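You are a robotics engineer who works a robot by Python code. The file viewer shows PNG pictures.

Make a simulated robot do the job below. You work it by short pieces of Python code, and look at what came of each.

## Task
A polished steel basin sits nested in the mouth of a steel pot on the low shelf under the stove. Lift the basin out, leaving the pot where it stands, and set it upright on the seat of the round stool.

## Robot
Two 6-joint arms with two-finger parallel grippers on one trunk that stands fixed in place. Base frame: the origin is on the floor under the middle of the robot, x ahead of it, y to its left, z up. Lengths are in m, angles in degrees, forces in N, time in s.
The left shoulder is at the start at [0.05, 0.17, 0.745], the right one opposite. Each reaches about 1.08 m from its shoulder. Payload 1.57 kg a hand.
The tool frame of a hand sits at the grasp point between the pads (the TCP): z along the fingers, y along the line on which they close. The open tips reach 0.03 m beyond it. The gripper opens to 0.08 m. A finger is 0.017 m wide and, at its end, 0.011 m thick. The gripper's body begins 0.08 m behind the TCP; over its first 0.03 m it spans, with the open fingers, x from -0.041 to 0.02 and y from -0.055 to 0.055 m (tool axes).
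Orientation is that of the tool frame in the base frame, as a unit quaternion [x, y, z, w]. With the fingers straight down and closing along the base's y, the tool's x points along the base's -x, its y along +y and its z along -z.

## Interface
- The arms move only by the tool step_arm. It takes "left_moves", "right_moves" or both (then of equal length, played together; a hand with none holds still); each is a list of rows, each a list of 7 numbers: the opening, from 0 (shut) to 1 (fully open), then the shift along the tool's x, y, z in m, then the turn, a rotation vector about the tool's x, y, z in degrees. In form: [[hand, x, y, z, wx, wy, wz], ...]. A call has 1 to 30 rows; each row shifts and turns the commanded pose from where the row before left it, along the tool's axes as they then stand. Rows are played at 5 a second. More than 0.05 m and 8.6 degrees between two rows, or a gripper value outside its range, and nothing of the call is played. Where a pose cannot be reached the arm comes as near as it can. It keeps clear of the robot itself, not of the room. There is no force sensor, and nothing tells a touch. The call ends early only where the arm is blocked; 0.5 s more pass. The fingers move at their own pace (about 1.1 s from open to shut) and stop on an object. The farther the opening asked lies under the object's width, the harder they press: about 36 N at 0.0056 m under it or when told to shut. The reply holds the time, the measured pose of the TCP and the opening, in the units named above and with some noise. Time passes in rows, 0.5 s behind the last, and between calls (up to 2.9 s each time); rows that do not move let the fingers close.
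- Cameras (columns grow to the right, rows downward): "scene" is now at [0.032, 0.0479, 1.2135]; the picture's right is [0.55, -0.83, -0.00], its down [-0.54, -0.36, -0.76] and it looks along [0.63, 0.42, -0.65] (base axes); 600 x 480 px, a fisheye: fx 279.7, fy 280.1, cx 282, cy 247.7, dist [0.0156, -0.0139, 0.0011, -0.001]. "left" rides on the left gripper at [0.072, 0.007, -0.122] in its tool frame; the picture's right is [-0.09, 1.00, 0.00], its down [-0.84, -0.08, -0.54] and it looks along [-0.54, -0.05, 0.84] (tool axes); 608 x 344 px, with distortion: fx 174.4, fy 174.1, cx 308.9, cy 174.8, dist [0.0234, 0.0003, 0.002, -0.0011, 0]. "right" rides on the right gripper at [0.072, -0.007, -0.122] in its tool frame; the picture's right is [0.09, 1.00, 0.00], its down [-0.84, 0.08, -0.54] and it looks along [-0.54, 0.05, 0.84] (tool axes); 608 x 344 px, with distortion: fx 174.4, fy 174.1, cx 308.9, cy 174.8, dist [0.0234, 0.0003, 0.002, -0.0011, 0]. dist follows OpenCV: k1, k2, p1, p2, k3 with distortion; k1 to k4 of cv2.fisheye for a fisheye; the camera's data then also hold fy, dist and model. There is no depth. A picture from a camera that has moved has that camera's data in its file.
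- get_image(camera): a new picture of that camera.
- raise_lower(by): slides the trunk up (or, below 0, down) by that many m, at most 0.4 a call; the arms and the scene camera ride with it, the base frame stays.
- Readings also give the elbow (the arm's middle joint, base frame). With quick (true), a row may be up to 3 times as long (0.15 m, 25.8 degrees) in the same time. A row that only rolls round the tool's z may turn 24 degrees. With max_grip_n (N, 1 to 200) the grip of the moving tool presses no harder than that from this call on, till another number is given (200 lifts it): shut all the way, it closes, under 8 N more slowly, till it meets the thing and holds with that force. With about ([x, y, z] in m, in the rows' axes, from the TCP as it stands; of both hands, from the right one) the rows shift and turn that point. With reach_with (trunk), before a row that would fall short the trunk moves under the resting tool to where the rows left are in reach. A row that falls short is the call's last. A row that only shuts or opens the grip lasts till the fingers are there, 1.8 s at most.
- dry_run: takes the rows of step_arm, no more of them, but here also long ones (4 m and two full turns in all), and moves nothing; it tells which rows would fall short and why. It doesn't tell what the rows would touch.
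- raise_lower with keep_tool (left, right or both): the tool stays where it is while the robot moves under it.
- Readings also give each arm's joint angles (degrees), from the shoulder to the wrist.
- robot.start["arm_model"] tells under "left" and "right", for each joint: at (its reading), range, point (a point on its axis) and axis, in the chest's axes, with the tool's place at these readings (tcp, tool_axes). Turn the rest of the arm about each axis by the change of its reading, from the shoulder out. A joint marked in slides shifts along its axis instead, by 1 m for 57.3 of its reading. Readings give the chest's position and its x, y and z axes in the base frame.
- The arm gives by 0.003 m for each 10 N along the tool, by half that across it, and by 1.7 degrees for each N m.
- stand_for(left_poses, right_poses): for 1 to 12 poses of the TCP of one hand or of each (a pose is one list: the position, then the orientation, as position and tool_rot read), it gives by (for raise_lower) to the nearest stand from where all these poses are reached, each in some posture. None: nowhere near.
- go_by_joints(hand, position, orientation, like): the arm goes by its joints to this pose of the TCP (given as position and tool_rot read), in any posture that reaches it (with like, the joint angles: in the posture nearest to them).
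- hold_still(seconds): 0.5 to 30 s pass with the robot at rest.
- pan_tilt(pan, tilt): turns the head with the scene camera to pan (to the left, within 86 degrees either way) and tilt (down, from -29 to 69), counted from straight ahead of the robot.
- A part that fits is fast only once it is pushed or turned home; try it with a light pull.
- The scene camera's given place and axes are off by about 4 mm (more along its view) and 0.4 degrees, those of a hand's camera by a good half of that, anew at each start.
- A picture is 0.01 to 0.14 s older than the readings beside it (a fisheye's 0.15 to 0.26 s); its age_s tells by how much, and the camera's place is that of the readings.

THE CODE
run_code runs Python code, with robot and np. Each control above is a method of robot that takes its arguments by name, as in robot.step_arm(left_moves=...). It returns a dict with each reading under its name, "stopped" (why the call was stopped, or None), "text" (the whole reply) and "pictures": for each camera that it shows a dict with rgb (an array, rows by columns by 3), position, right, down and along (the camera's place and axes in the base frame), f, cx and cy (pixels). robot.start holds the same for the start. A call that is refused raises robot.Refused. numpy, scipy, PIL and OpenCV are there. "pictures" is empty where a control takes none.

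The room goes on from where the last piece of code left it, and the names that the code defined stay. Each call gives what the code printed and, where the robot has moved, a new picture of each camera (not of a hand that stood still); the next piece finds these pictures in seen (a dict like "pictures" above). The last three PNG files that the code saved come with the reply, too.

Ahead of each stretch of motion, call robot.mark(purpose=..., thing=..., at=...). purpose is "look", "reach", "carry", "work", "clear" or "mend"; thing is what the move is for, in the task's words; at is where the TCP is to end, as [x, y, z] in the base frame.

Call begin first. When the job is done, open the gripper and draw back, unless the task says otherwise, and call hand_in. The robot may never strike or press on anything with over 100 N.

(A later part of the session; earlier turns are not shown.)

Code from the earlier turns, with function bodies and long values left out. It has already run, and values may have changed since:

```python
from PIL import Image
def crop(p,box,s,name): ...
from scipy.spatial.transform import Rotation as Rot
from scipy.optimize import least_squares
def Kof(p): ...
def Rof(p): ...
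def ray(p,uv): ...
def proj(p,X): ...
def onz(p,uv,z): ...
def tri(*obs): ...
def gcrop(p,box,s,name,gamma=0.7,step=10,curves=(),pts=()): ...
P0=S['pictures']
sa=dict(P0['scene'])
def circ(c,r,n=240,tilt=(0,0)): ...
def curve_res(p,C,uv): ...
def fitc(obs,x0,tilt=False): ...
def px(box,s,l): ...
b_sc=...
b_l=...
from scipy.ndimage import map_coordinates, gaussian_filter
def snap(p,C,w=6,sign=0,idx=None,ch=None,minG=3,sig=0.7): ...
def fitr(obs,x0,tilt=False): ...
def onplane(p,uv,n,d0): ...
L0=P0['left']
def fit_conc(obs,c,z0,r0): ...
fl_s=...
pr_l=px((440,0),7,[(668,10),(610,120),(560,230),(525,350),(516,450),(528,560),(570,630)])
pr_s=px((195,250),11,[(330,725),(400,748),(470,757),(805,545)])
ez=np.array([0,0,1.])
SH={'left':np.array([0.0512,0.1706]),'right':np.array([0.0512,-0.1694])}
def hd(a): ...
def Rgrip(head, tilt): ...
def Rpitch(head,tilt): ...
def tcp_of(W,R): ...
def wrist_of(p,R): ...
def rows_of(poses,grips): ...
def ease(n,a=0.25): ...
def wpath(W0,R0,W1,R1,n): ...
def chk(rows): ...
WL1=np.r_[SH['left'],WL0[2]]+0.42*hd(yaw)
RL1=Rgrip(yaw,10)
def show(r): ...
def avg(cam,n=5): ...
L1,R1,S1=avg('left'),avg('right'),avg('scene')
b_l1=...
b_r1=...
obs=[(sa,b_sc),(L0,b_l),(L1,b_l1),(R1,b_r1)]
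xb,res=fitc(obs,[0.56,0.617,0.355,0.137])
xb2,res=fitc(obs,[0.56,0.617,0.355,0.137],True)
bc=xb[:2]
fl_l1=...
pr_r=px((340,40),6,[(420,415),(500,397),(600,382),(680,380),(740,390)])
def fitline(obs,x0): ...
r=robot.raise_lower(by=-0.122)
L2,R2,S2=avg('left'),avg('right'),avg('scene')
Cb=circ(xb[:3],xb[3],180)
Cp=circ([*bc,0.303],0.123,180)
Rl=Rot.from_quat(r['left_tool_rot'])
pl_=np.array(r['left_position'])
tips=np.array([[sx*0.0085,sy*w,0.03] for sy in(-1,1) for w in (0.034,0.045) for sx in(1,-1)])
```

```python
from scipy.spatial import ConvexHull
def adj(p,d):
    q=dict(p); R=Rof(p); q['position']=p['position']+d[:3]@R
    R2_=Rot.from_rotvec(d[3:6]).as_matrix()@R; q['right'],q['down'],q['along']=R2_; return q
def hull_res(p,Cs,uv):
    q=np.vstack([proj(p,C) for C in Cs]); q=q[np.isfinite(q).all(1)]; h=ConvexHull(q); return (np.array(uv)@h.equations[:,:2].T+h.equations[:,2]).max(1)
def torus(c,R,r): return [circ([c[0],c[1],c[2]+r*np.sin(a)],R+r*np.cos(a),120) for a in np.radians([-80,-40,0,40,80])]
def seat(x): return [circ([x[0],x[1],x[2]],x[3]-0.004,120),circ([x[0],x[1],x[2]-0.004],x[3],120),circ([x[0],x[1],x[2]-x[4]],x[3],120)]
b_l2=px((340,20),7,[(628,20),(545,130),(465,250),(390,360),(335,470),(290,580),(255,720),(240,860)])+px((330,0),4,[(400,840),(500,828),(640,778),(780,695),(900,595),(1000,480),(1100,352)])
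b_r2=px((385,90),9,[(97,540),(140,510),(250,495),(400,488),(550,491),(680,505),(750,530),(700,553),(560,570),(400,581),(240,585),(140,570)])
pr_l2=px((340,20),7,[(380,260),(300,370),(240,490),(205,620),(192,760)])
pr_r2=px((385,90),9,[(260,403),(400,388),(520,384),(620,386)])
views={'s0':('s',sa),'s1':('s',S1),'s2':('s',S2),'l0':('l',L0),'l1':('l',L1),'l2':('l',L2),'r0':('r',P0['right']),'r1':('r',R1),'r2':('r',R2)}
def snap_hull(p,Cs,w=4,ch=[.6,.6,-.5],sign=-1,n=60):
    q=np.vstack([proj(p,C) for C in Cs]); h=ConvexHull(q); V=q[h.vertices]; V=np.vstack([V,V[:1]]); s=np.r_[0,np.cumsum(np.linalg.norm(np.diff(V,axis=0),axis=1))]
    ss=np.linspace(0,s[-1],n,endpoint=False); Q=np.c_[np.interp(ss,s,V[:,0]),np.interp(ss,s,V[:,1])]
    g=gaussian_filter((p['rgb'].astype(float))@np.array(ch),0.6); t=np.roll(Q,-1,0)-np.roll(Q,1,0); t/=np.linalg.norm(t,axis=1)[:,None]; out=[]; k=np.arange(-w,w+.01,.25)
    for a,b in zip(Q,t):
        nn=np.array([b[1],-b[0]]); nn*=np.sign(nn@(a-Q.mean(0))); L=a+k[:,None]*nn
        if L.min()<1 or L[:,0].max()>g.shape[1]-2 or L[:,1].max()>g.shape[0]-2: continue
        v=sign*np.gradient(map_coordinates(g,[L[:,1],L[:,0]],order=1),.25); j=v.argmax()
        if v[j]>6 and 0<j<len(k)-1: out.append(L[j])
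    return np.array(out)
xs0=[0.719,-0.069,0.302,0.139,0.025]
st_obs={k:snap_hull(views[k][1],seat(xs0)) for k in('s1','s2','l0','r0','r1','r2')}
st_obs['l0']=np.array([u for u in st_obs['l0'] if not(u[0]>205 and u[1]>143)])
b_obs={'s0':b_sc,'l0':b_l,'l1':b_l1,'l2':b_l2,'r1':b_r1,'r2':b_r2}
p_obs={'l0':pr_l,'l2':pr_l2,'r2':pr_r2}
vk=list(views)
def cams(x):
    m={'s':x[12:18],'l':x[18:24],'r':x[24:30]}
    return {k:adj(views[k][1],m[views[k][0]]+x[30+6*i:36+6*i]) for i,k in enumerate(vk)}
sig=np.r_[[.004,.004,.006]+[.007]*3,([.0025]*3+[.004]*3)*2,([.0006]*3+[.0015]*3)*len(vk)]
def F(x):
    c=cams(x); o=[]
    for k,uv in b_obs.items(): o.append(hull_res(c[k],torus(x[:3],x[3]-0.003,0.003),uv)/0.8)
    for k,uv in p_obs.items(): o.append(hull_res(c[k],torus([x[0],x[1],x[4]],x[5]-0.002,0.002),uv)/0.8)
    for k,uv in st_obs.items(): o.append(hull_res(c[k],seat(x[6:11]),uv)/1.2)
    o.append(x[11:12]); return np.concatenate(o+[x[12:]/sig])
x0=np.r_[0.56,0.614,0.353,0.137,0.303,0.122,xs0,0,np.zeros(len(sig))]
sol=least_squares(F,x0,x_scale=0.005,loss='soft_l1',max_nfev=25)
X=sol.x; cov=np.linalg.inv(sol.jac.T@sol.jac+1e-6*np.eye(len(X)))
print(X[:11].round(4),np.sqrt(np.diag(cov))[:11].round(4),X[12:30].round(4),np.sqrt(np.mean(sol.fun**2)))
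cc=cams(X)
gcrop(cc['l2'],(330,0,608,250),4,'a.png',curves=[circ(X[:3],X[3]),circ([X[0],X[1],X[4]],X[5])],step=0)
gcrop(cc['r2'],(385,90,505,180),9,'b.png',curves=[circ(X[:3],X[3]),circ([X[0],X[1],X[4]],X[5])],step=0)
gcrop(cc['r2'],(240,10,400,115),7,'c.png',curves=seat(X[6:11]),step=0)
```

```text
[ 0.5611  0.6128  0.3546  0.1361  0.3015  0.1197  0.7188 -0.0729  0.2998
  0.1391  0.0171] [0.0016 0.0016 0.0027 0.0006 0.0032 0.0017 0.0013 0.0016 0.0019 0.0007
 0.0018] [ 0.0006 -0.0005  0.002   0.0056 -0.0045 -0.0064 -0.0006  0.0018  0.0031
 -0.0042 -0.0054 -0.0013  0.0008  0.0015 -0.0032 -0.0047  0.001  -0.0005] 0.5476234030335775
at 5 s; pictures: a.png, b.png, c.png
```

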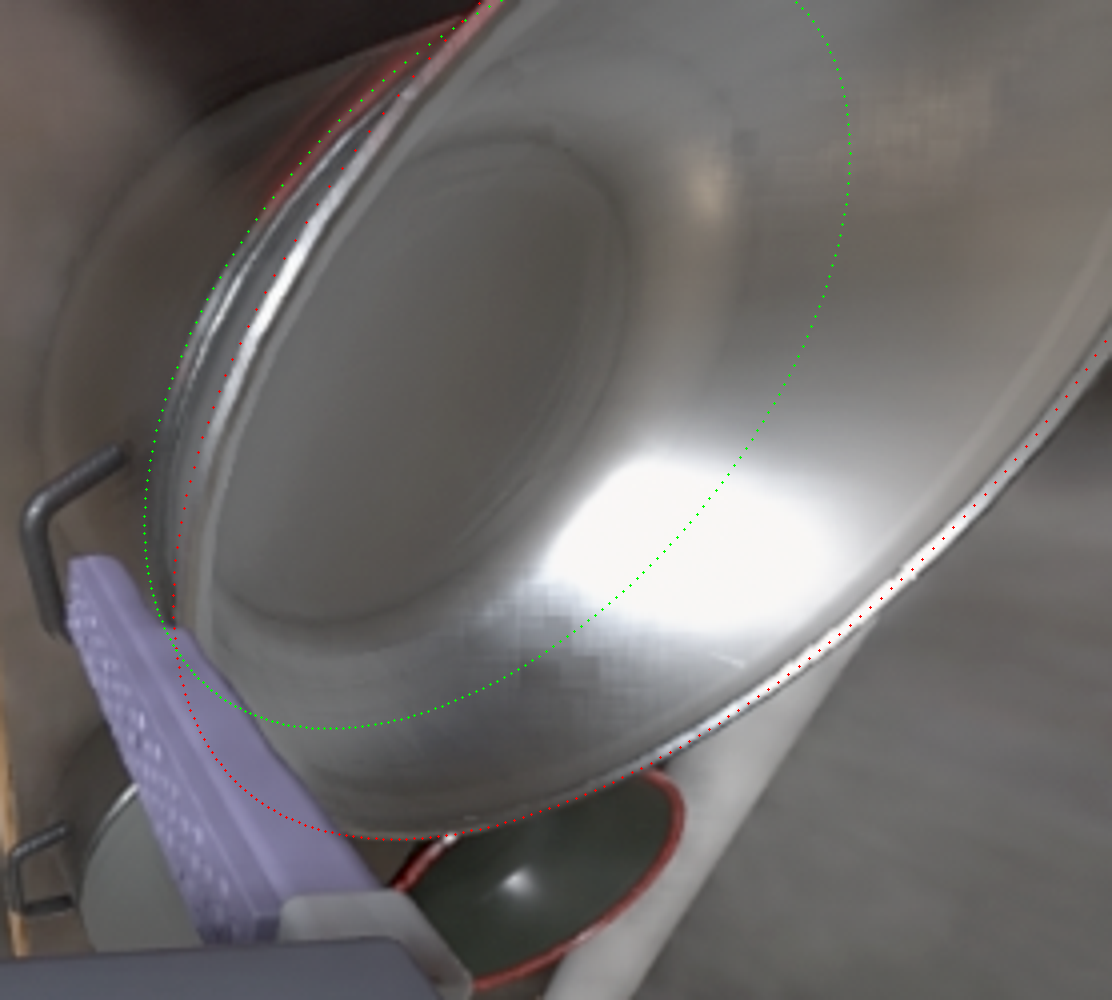

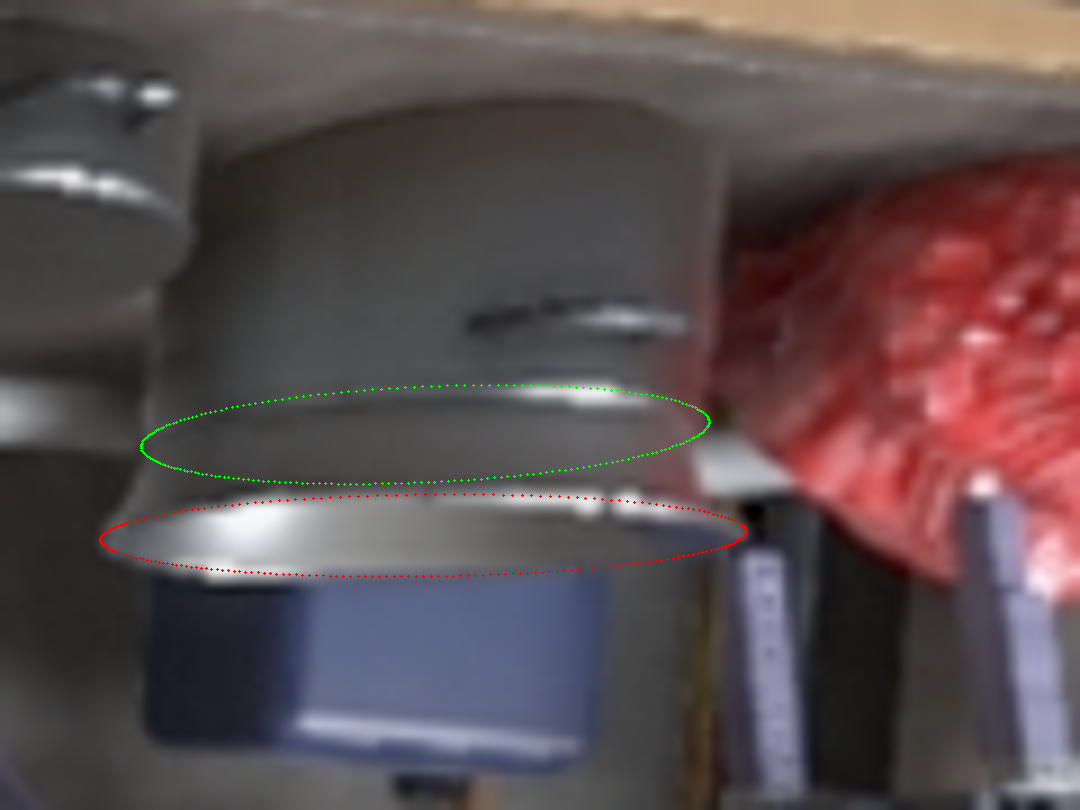

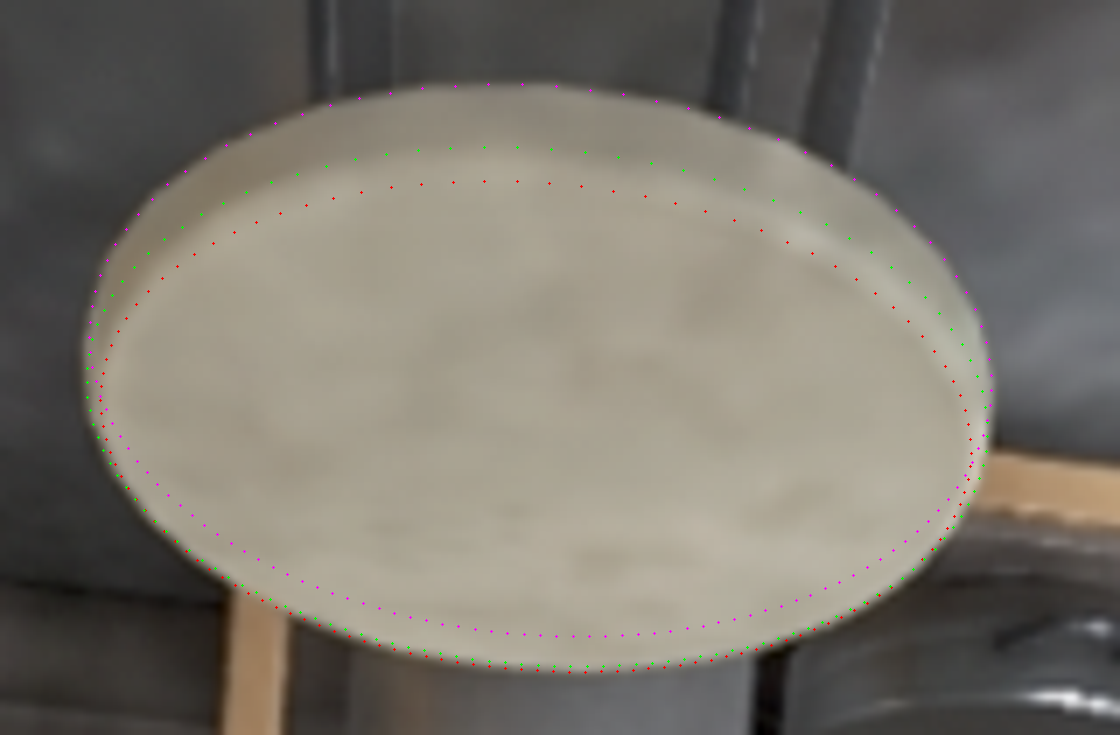

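```python
B=X[:3].copy(); ST=X[6:9].copy()
SH['left']=np.array([0.0500,0.1703])
yawg=np.degrees(np.arctan2(*(B[:2]-SH['left'])[::-1])); tilt=24
RG=Rgrip(yawg,tilt); zt=RG.as_matrix()[:,2]
bead=B-0.133*hd(yawg); G=bead+0.014*zt
WL2=WL1-0.122*ez
WG=wrist_of(G,RG); WL3=np.r_[WG[:2],WL2[2]]
pl=wpath(WL2,RL1,WL3,RG,5); lm=rows_of(pl,[0.85]*5); chk(lm)
print(yawg,G,pl[-1][0],WG[2]-WL3[2])
robot.mark(purpose='reach',thing='basin',at=G.round(3).tolist())
r=robot.step_arm(left_moves=lm); show(r)
ML=X[18:24]; MR=X[24:30]; MS=X[12:18]
L3=adj(avg('left'),ML)
def fingers(p,R,w):
    z=np.linspace(-0.03,0.03,13); o=[]
    for sy in(-1,1):
        for sx in(-1,1): o.append(np.c_[np.full(13,sx*0.0085),np.full(13,sy*w/2),z])
    return R.apply(np.vstack(o))+p
gcrop(L3,(200,0,560,260),3,'a.png',curves=[circ(B,X[3]),circ([B[0],B[1],X[4]],X[5]),fingers(G,RG,0.068)],step=0)
```

```text
rows 5 max step 0.0235 3.61
40.88410373566766 [0.46483269 0.52943795 0.34179188] [0.46483269 0.52943795 0.42152   ] -0.0797281191804019
{'stopped': None, 'clock': 6.9, 'left_position': [0.4645, 0.5279, 0.4203], 'left_tool_rot': [0.406, 0.89, 0.188, 0.085], 'left_gripper_width': 0.068, 'left_joint angles': [40.9, 0.0, 1.5, 1.9, -0.2, -66.2, -89.9], 'left_elbow': [0.3258, 0.4034, 0.6211], 'right_position': [0.5529, -0.2752, 0.5051], 'right_tool_rot': [-0.355, 0.799, 0.197, 0.444], 'right_gripper_width': 0.0799, 'right_joint angles': [32.8, 0.0, 0.6, 2.2, 57.7, -82.1, -85.1], 'right_elbow': [0.3443, -0.3556, 0.6212], "left joints allow a turn about the tool's z of": [80.0, -260.0], 'trunk travel left (down, up)': [-0.128, 0.842], 'chest position': [-0.0002, 0.0007, 0.6211], 'chest axes': [[1.0, 0.0, 0.0], [0.0, 1.0, -0.0001], [0.0, 0.0001, 1.0]], 'head pan, tilt': [33.7, 40.5]}
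at 7 s; pictures: scene, left, a.png
```

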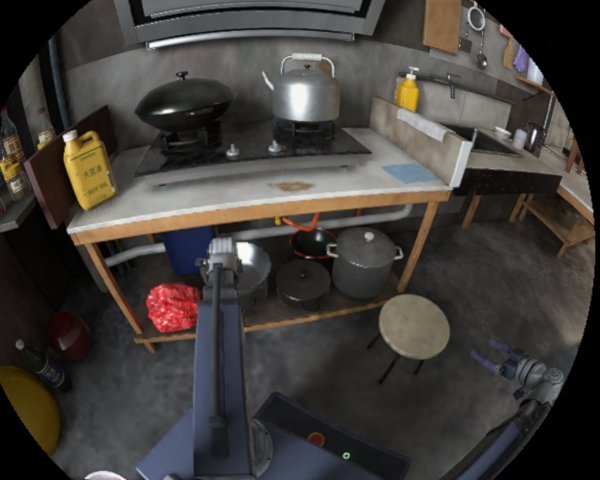

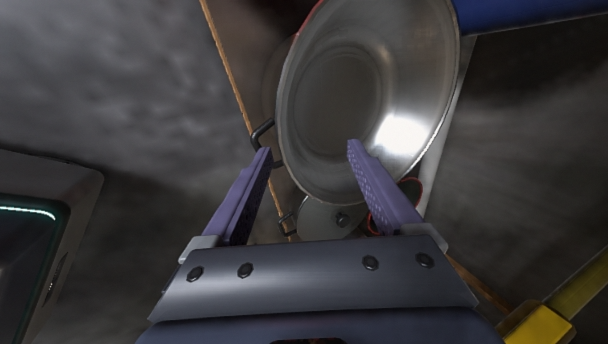

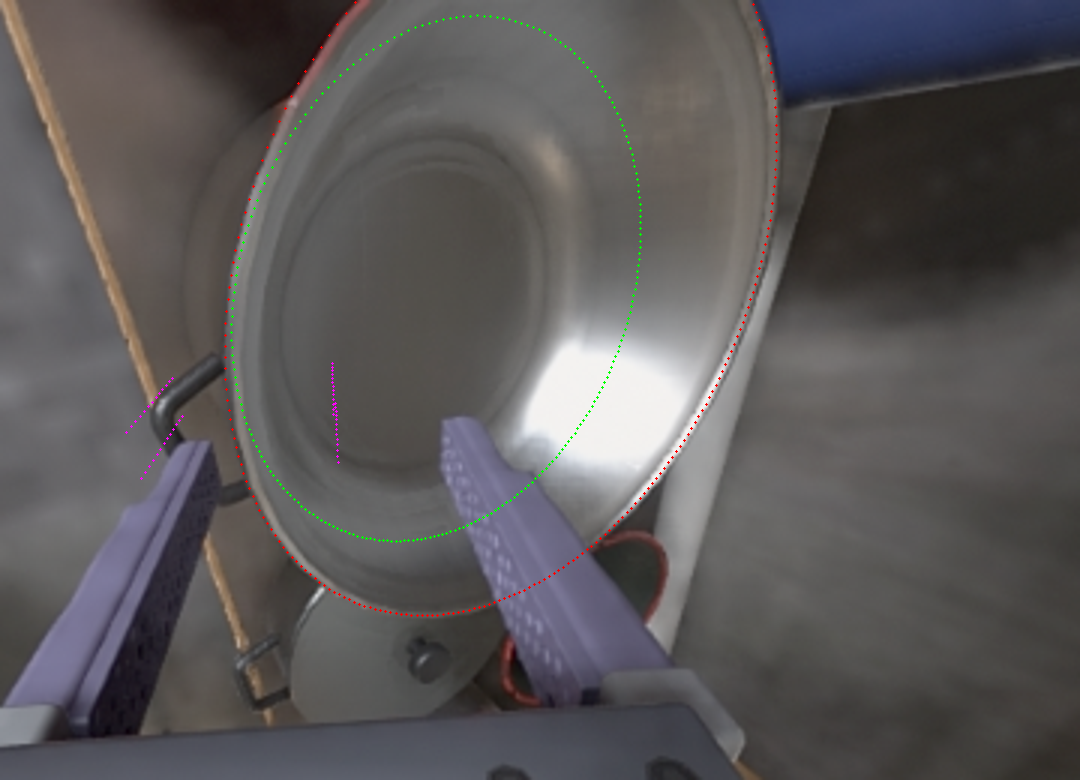

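```python
r=robot.raise_lower(by=-0.079); show(r)
L4=adj(avg('left'),ML); R4=adj(avg('right'),MR); S4=adj(avg('scene'),MS)
gcrop(L4,(180,0,600,260),3,'a.png',curves=[circ(B,X[3]),circ([B[0],B[1],X[4]],X[5])],step=0)
gcrop(R4,(385,105,505,195),9,'b.png',curves=[circ(B,X[3]),circ([B[0],B[1],X[4]],X[5])],step=0)
```

```text
{'stopped': None, 'clock': 8.4, 'left_position': [0.4634, 0.5293, 0.3417], 'left_tool_rot': [0.406, 0.89, 0.191, 0.087], 'left_gripper_width': 0.068, 'left_joint angles': [41.0, 0.0, 1.4, 1.8, 0.0, -65.8, -90.0], 'left_elbow': [0.3203, 0.4064, 0.5429], 'right_position': [0.5526, -0.2757, 0.4263], 'right_tool_rot': [-0.355, 0.799, 0.196, 0.444], 'right_gripper_width': 0.0799, 'right_joint angles': [32.9, 0.0, 0.6, 2.2, 57.7, -82.1, -85.1], 'right_elbow': [0.3455, -0.3598, 0.5452], 'trunk travel left (down, up)': [-0.049, 0.921], 'chest position': [-0.0002, 0.0008, 0.5426], 'chest axes': [[1.0, 0.0, 0.0], [0.0, 1.0, -0.0001], [0.0, 0.0001, 1.0]], 'head pan, tilt': [33.7, 40.5]}
at 8 s; pictures: scene, right, left, a.png, b.png
```

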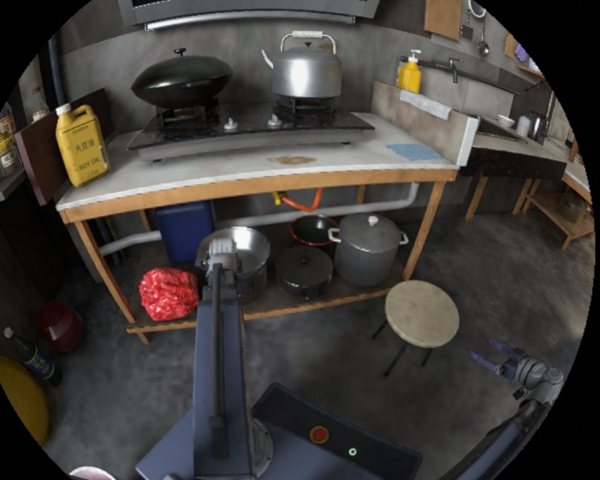

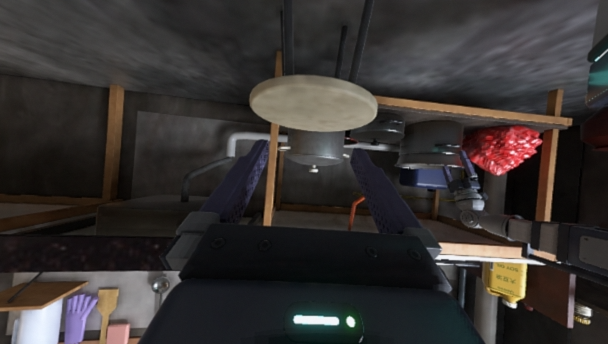

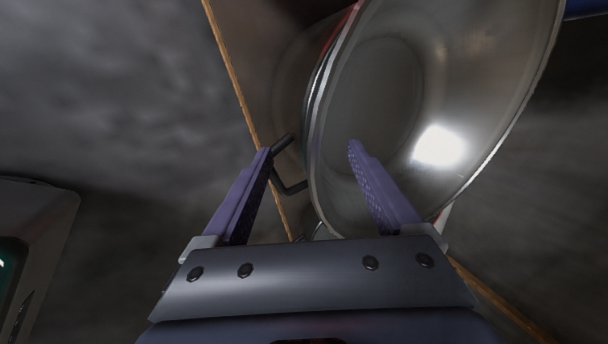

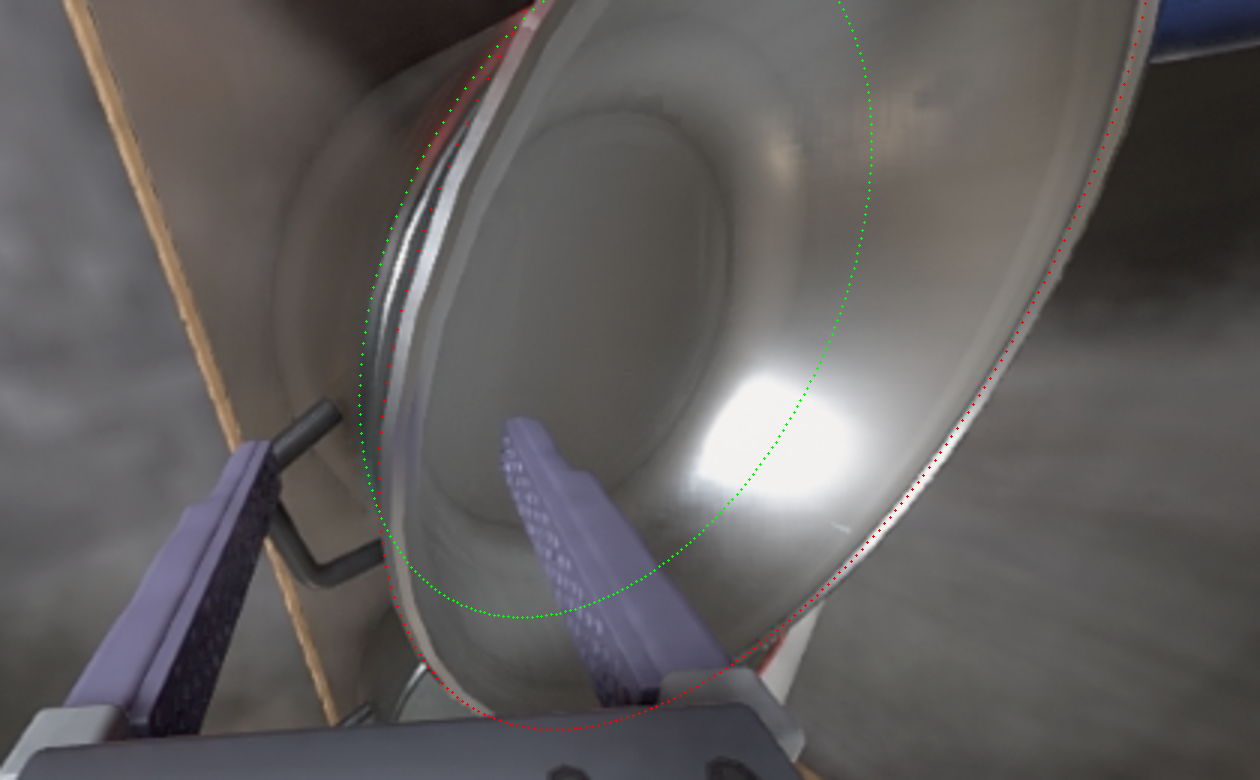

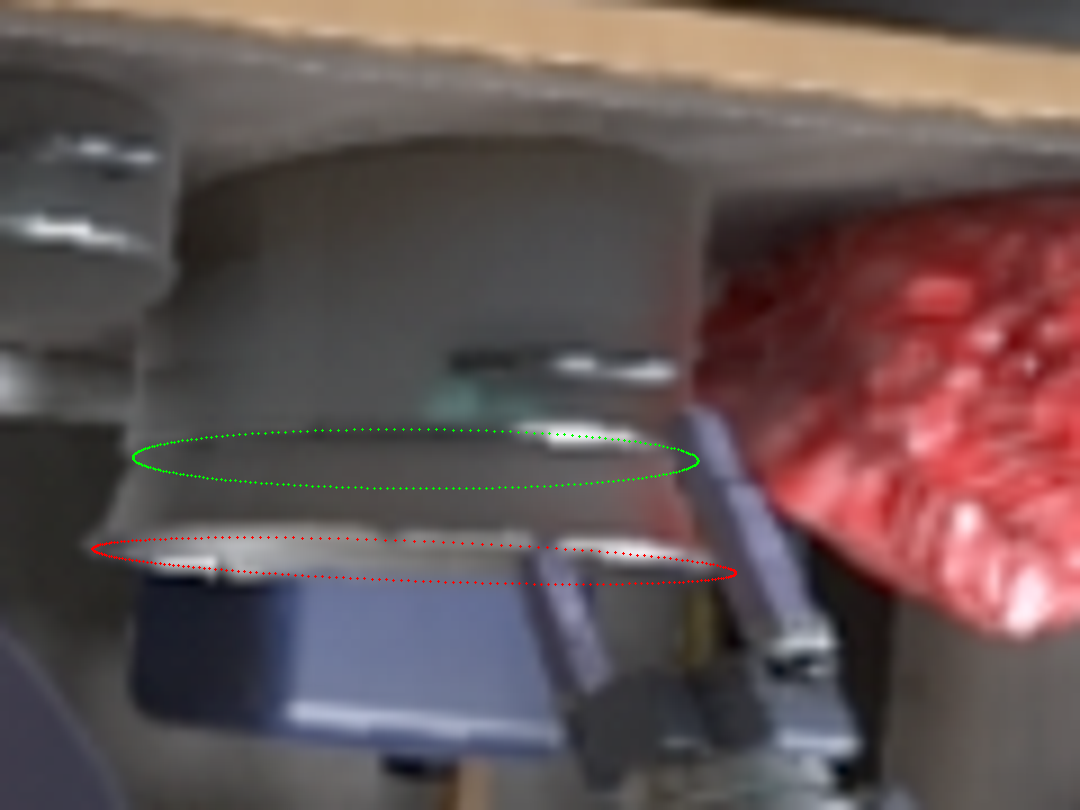

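```python
r=robot.step_arm(left_moves=[[0,0,0,0,0,0,0]]); show(r)
L5=adj(avg('left'),ML); R5=adj(avg('right'),MR)
gcrop(L5,(180,0,600,260),3,'a.png',curves=[circ(B,X[3]),circ([B[0],B[1],X[4]],X[5])],step=0)
gcrop(R5,(385,105,505,195),9,'b.png',curves=[circ(B,X[3]),circ([B[0],B[1],X[4]],X[5])],step=0)
```

```text
{'stopped': 'stopped in row 1 (left hand): the arm was blocked; the commanded pose is now the measured one', 'clock': 9.7, 'left_position': [0.463, 0.5297, 0.3421], 'left_tool_rot': [0.404, 0.89, 0.194, 0.088], 'left_gripper_width': 0.0181, 'left_joint angles': [41.0, 0.0, 1.4, 1.8, -0.1, -65.5, -89.8], 'left_elbow': [0.3193, 0.4017, 0.5455], 'right_position': [0.5526, -0.2756, 0.4261], 'right_tool_rot': [-0.354, 0.8, 0.196, 0.443], 'right_gripper_width': 0.0799, 'right_joint angles': [32.8, 0.0, 0.6, 2.2, 57.7, -82.1, -85.1], 'right_elbow': [0.3442, -0.359, 0.5438], "left joints allow a turn about the tool's z of": [80.0, -260.0], 'trunk travel left (down, up)': [-0.049, 0.921], 'chest position': [-0.0002, 0.0008, 0.5425], 'chest axes': [[1.0, 0.0, 0.0], [0.0, 1.0, -0.0001], [0.0, 0.0001, 1.0]], 'head pan, tilt': [33.7, 40.5], 'stopped in row 1 (left hand)': 'the arm was blocked; the commanded pose is now the measured one'}
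at 10 s; pictures: scene, left, a.png, b.png
```

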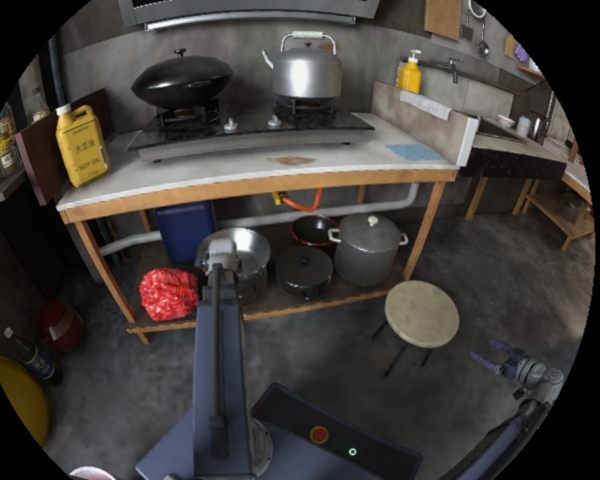

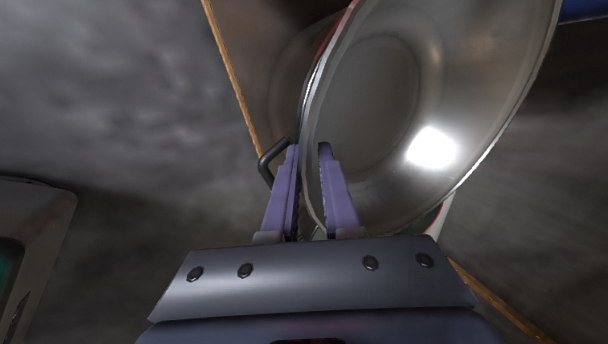

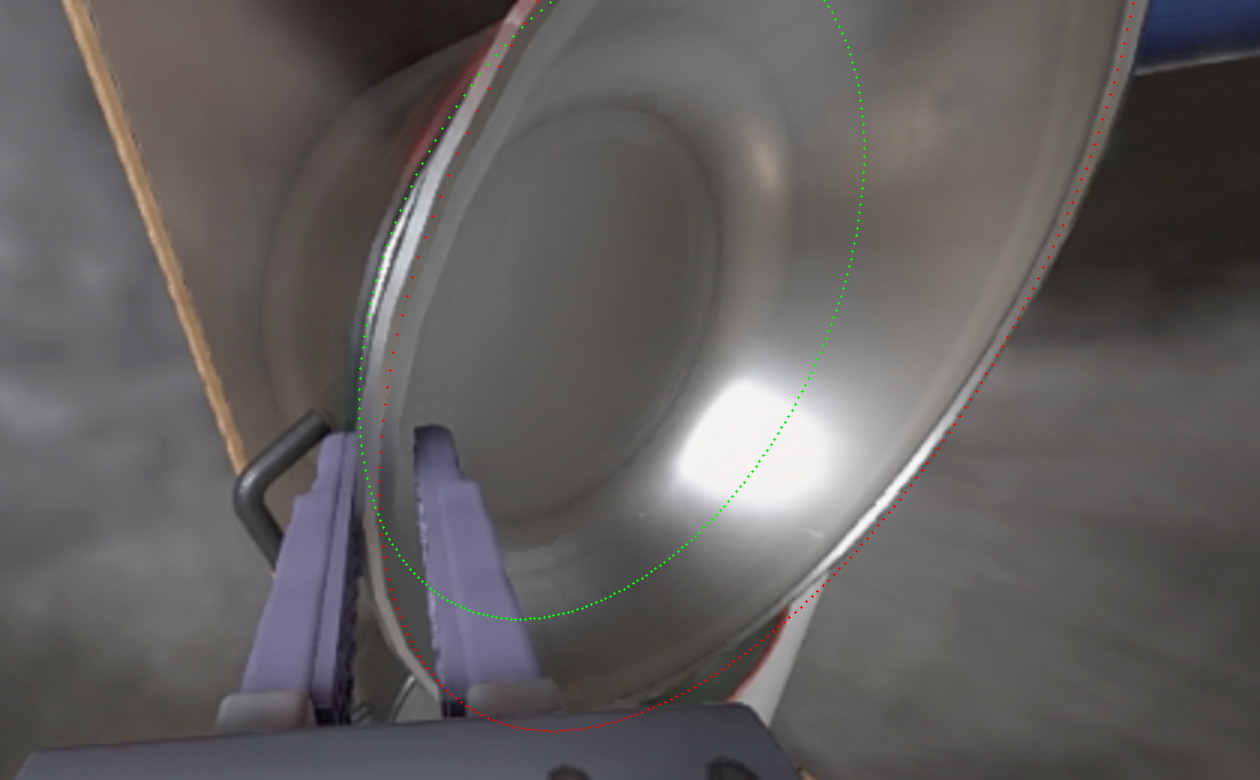

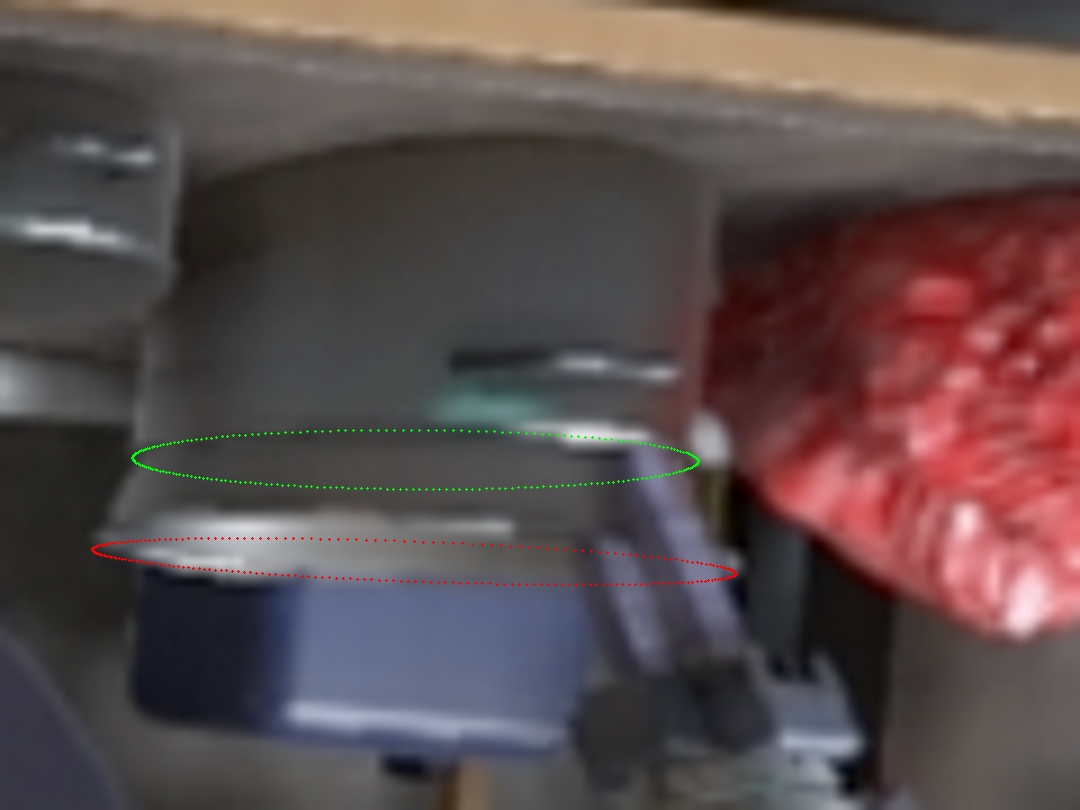

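```python
print(r['text'])
gcrop(L5,(260,90,380,245),7,'a.png',step=10,gamma=0.6)
gcrop(L4,(260,90,380,245),7,'b.png',step=10,gamma=0.6)
gcrop(R5,(435,135,490,190),18,'c.png',step=10,gamma=0.6)
```

```text
clock: 9.7
left_position: [0.463, 0.5297, 0.3421]
left_tool_rot: [0.404, 0.89, 0.194, 0.088]
left_gripper_width: 0.0181
left_joint angles: [41.0, 0.0, 1.4, 1.8, -0.1, -65.5, -89.8]
left_elbow: [0.3193, 0.4017, 0.5455]
right_position: [0.5526, -0.2756, 0.4261]
right_tool_rot: [-0.354, 0.8, 0.196, 0.443]
right_gripper_width: 0.0799
right_joint angles: [32.8, 0.0, 0.6, 2.2, 57.7, -82.1, -85.1]
right_elbow: [0.3442, -0.359, 0.5438]
left joints allow a turn about the tool's z of: [80.0, -260.0]
trunk travel left (down, up): [-0.049, 0.921]
chest position: [-0.0002, 0.0008, 0.5425]
chest axes: [[1.0, 0.0, 0.0], [0.0, 1.0, -0.0001], [0.0, 0.0001, 1.0]]
head pan, tilt: [33.7, 40.5]
stopped in row 1 (left hand): the arm was blocked; the commanded pose is now the measured one
at 10 s; pictures: a.png, b.png, c.png
```

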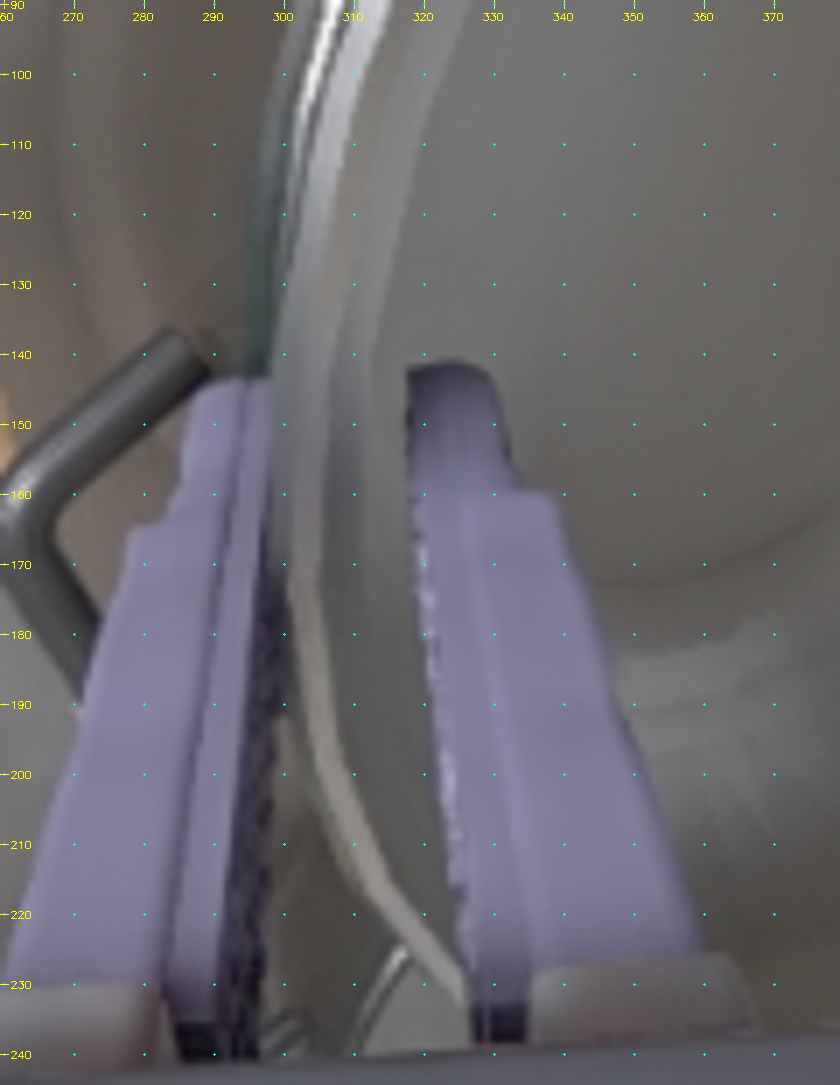

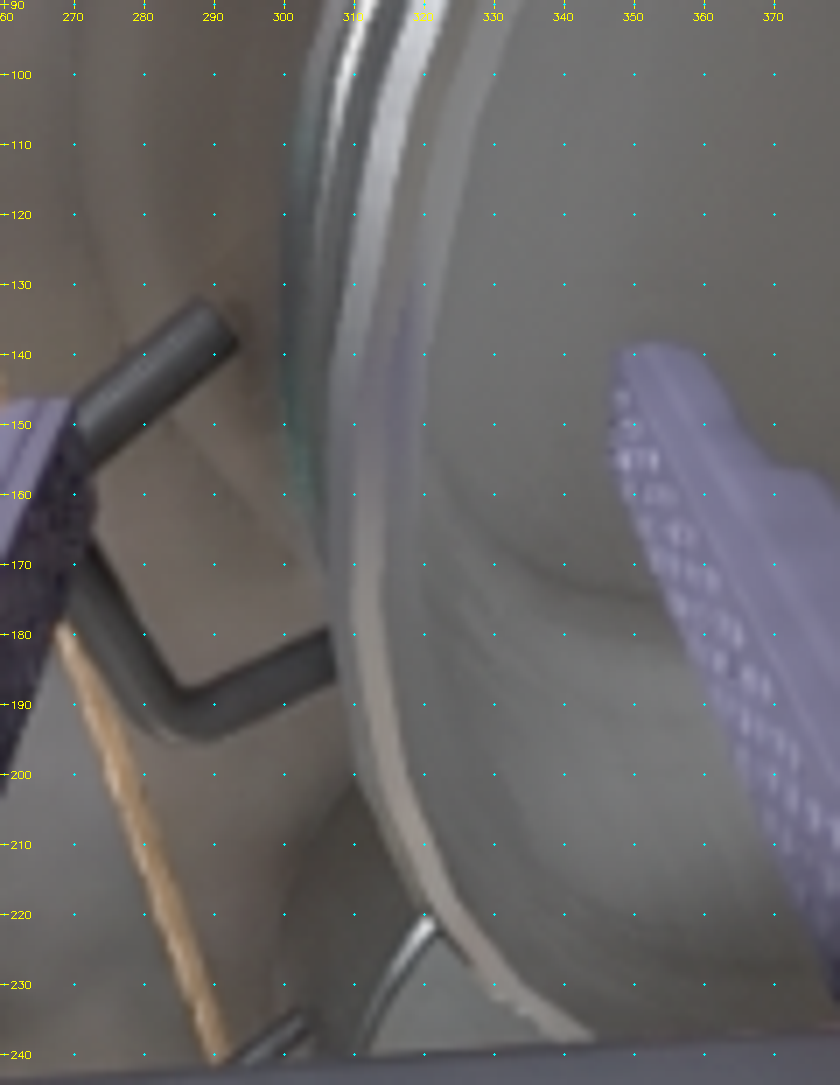

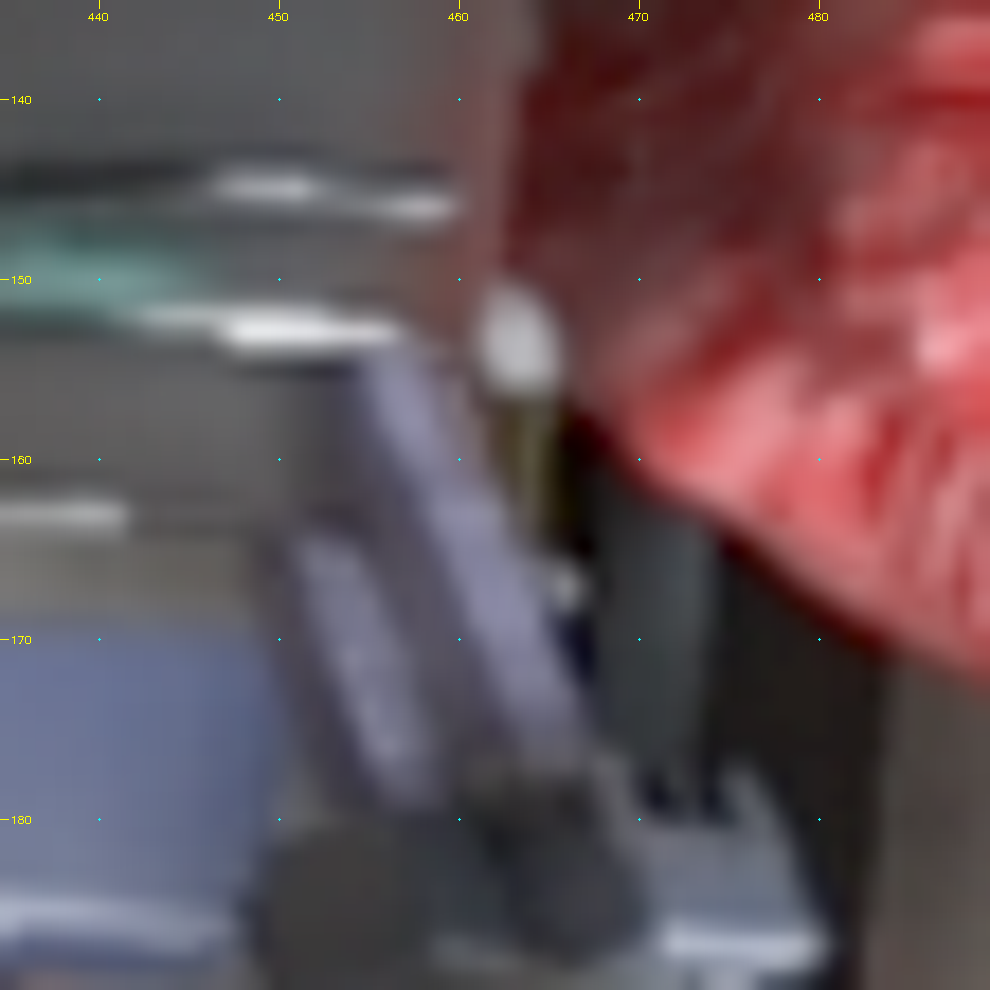

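```python
S5=adj(avg('scene'),MS)
def side(ps,box,s,name,gamma=0.6):
    ims=[np.array(Image.fromarray((255*(p['rgb']/255.)**gamma).astype(np.uint8)).crop(box).resize(((box[2]-box[0])*s,(box[3]-box[1])*s),Image.BICUBIC)) for p in ps]
    Image.fromarray(np.vstack(ims) if (box[2]-box[0])>(box[3]-box[1]) else np.hstack(ims)).save(name)
side([R4,R5],(385,115,495,180),9,'a.png')
side([S4,S5],(190,215,285,315),7,'b.png')
an=dict(L5); an['rgb']=np.dstack([L4['rgb'].mean(2),L5['rgb'].mean(2),L5['rgb'].mean(2)]).astype(np.uint8)
gcrop(an,(180,0,608,260),3,'c.png',step=0)
rl=Rot.from_quat(r['left_tool_rot']); pp=np.array(r['left_position'])
print(proj(R5,rl.apply([[sx*0.0085,-w,0.03] for w in(0.009,0.02) for sx in(-1,1)])+pp).round(1))
```

```text
[[452.3 155.4]
 [456.  155.8]
 [454.9 154.1]
 [458.6 154.5]]
at 10 s; pictures: a.png, b.png, c.png
```

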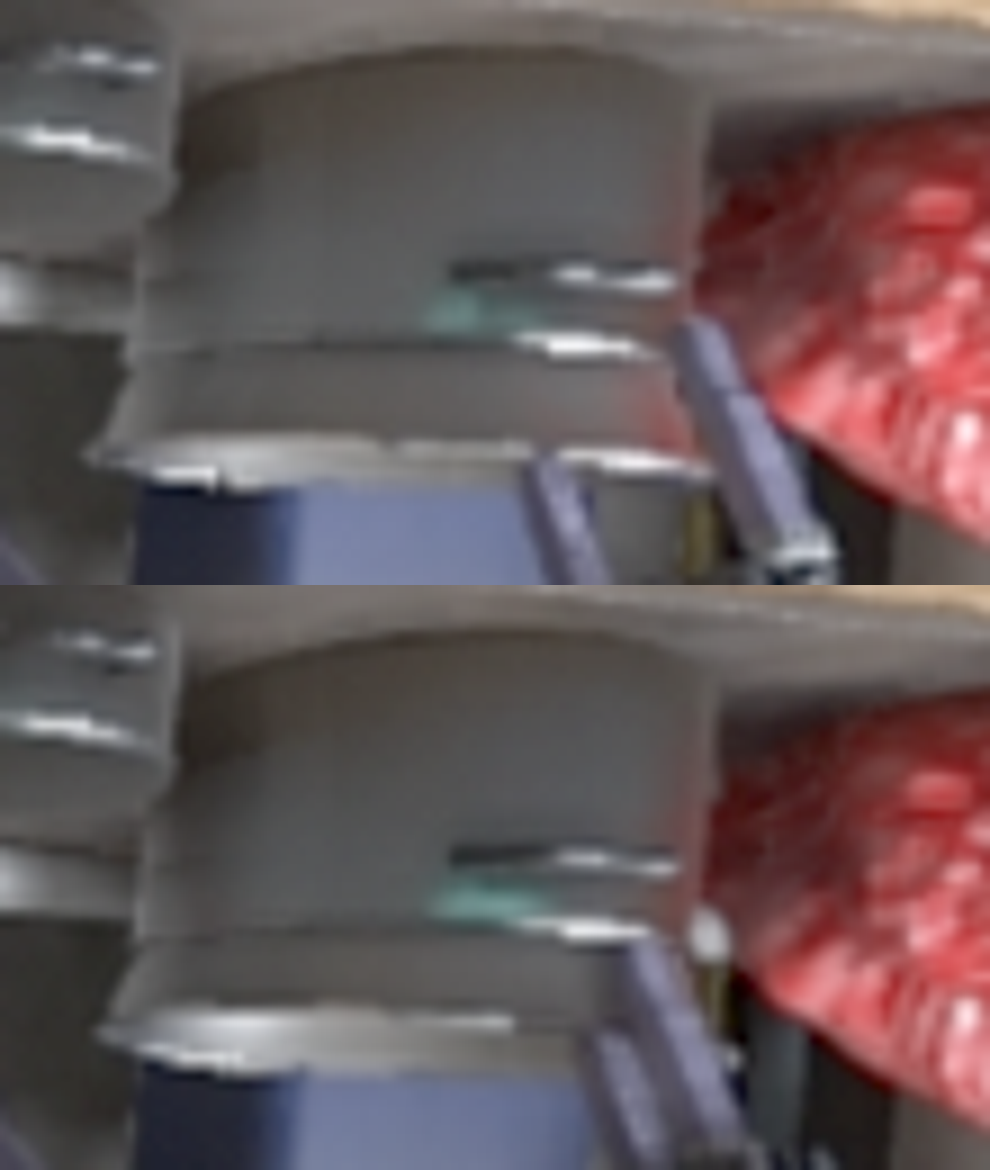

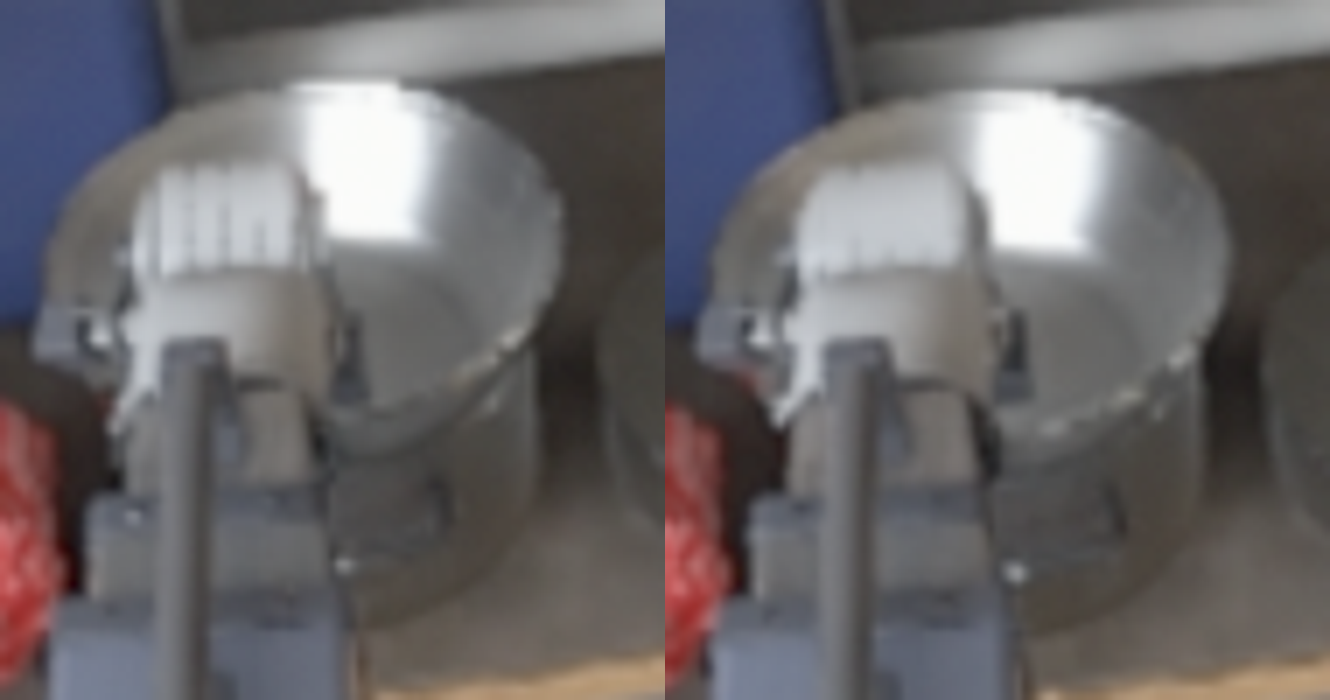

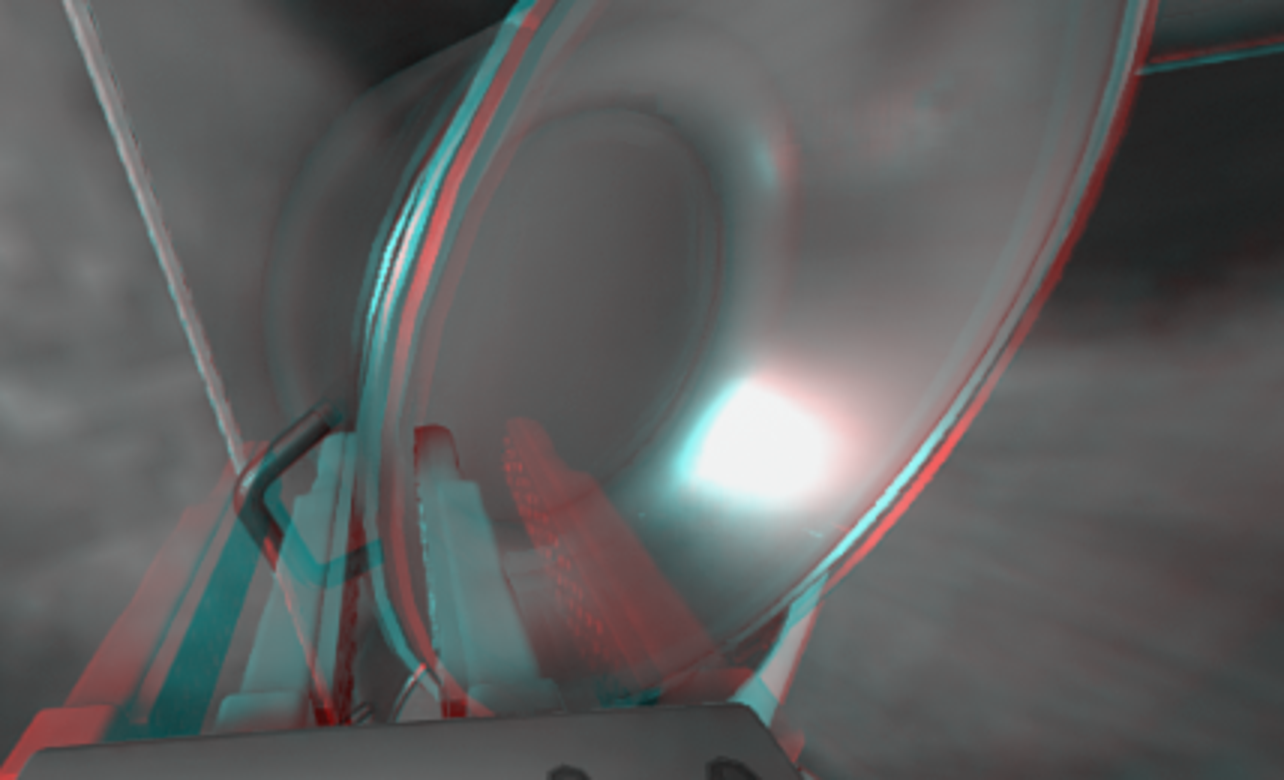

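```python
r=robot.step_arm(left_moves=[[0,0,0,0,0,0,0]]); show(r)
L6=adj(avg('left'),ML); R6=adj(avg('right'),MR)
side([L5,L6],(260,90,380,245),5,'a.png')
side([R5,R6],(385,115,495,180),9,'b.png')
```

```text
{'stopped': None, 'clock': 10.4, 'left_position': [0.4625, 0.5298, 0.3421], 'left_tool_rot': [0.403, 0.89, 0.194, 0.088], 'left_gripper_width': 0.0066, 'left_joint angles': [41.0, 0.0, 1.4, 1.8, -0.1, -65.5, -89.7], 'left_elbow': [0.319, 0.4061, 0.5438], 'right_position': [0.5526, -0.2756, 0.4262], 'right_tool_rot': [-0.354, 0.8, 0.196, 0.443], 'right_gripper_width': 0.0799, 'right_joint angles': [32.8, 0.0, 0.6, 2.2, 57.7, -82.1, -85.1], 'right_elbow': [0.3434, -0.3581, 0.5444], "left joints allow a turn about the tool's z of": [80.0, -260.0], 'trunk travel left (down, up)': [-0.049, 0.921], 'chest position': [-0.0002, 0.0008, 0.5426], 'chest axes': [[1.0, 0.0, 0.0001], [0.0, 1.0, -0.0001], [-0.0001, 0.0001, 1.0]], 'head pan, tilt': [33.7, 40.5]}
at 10 s; pictures: scene, left, a.png, b.png
```

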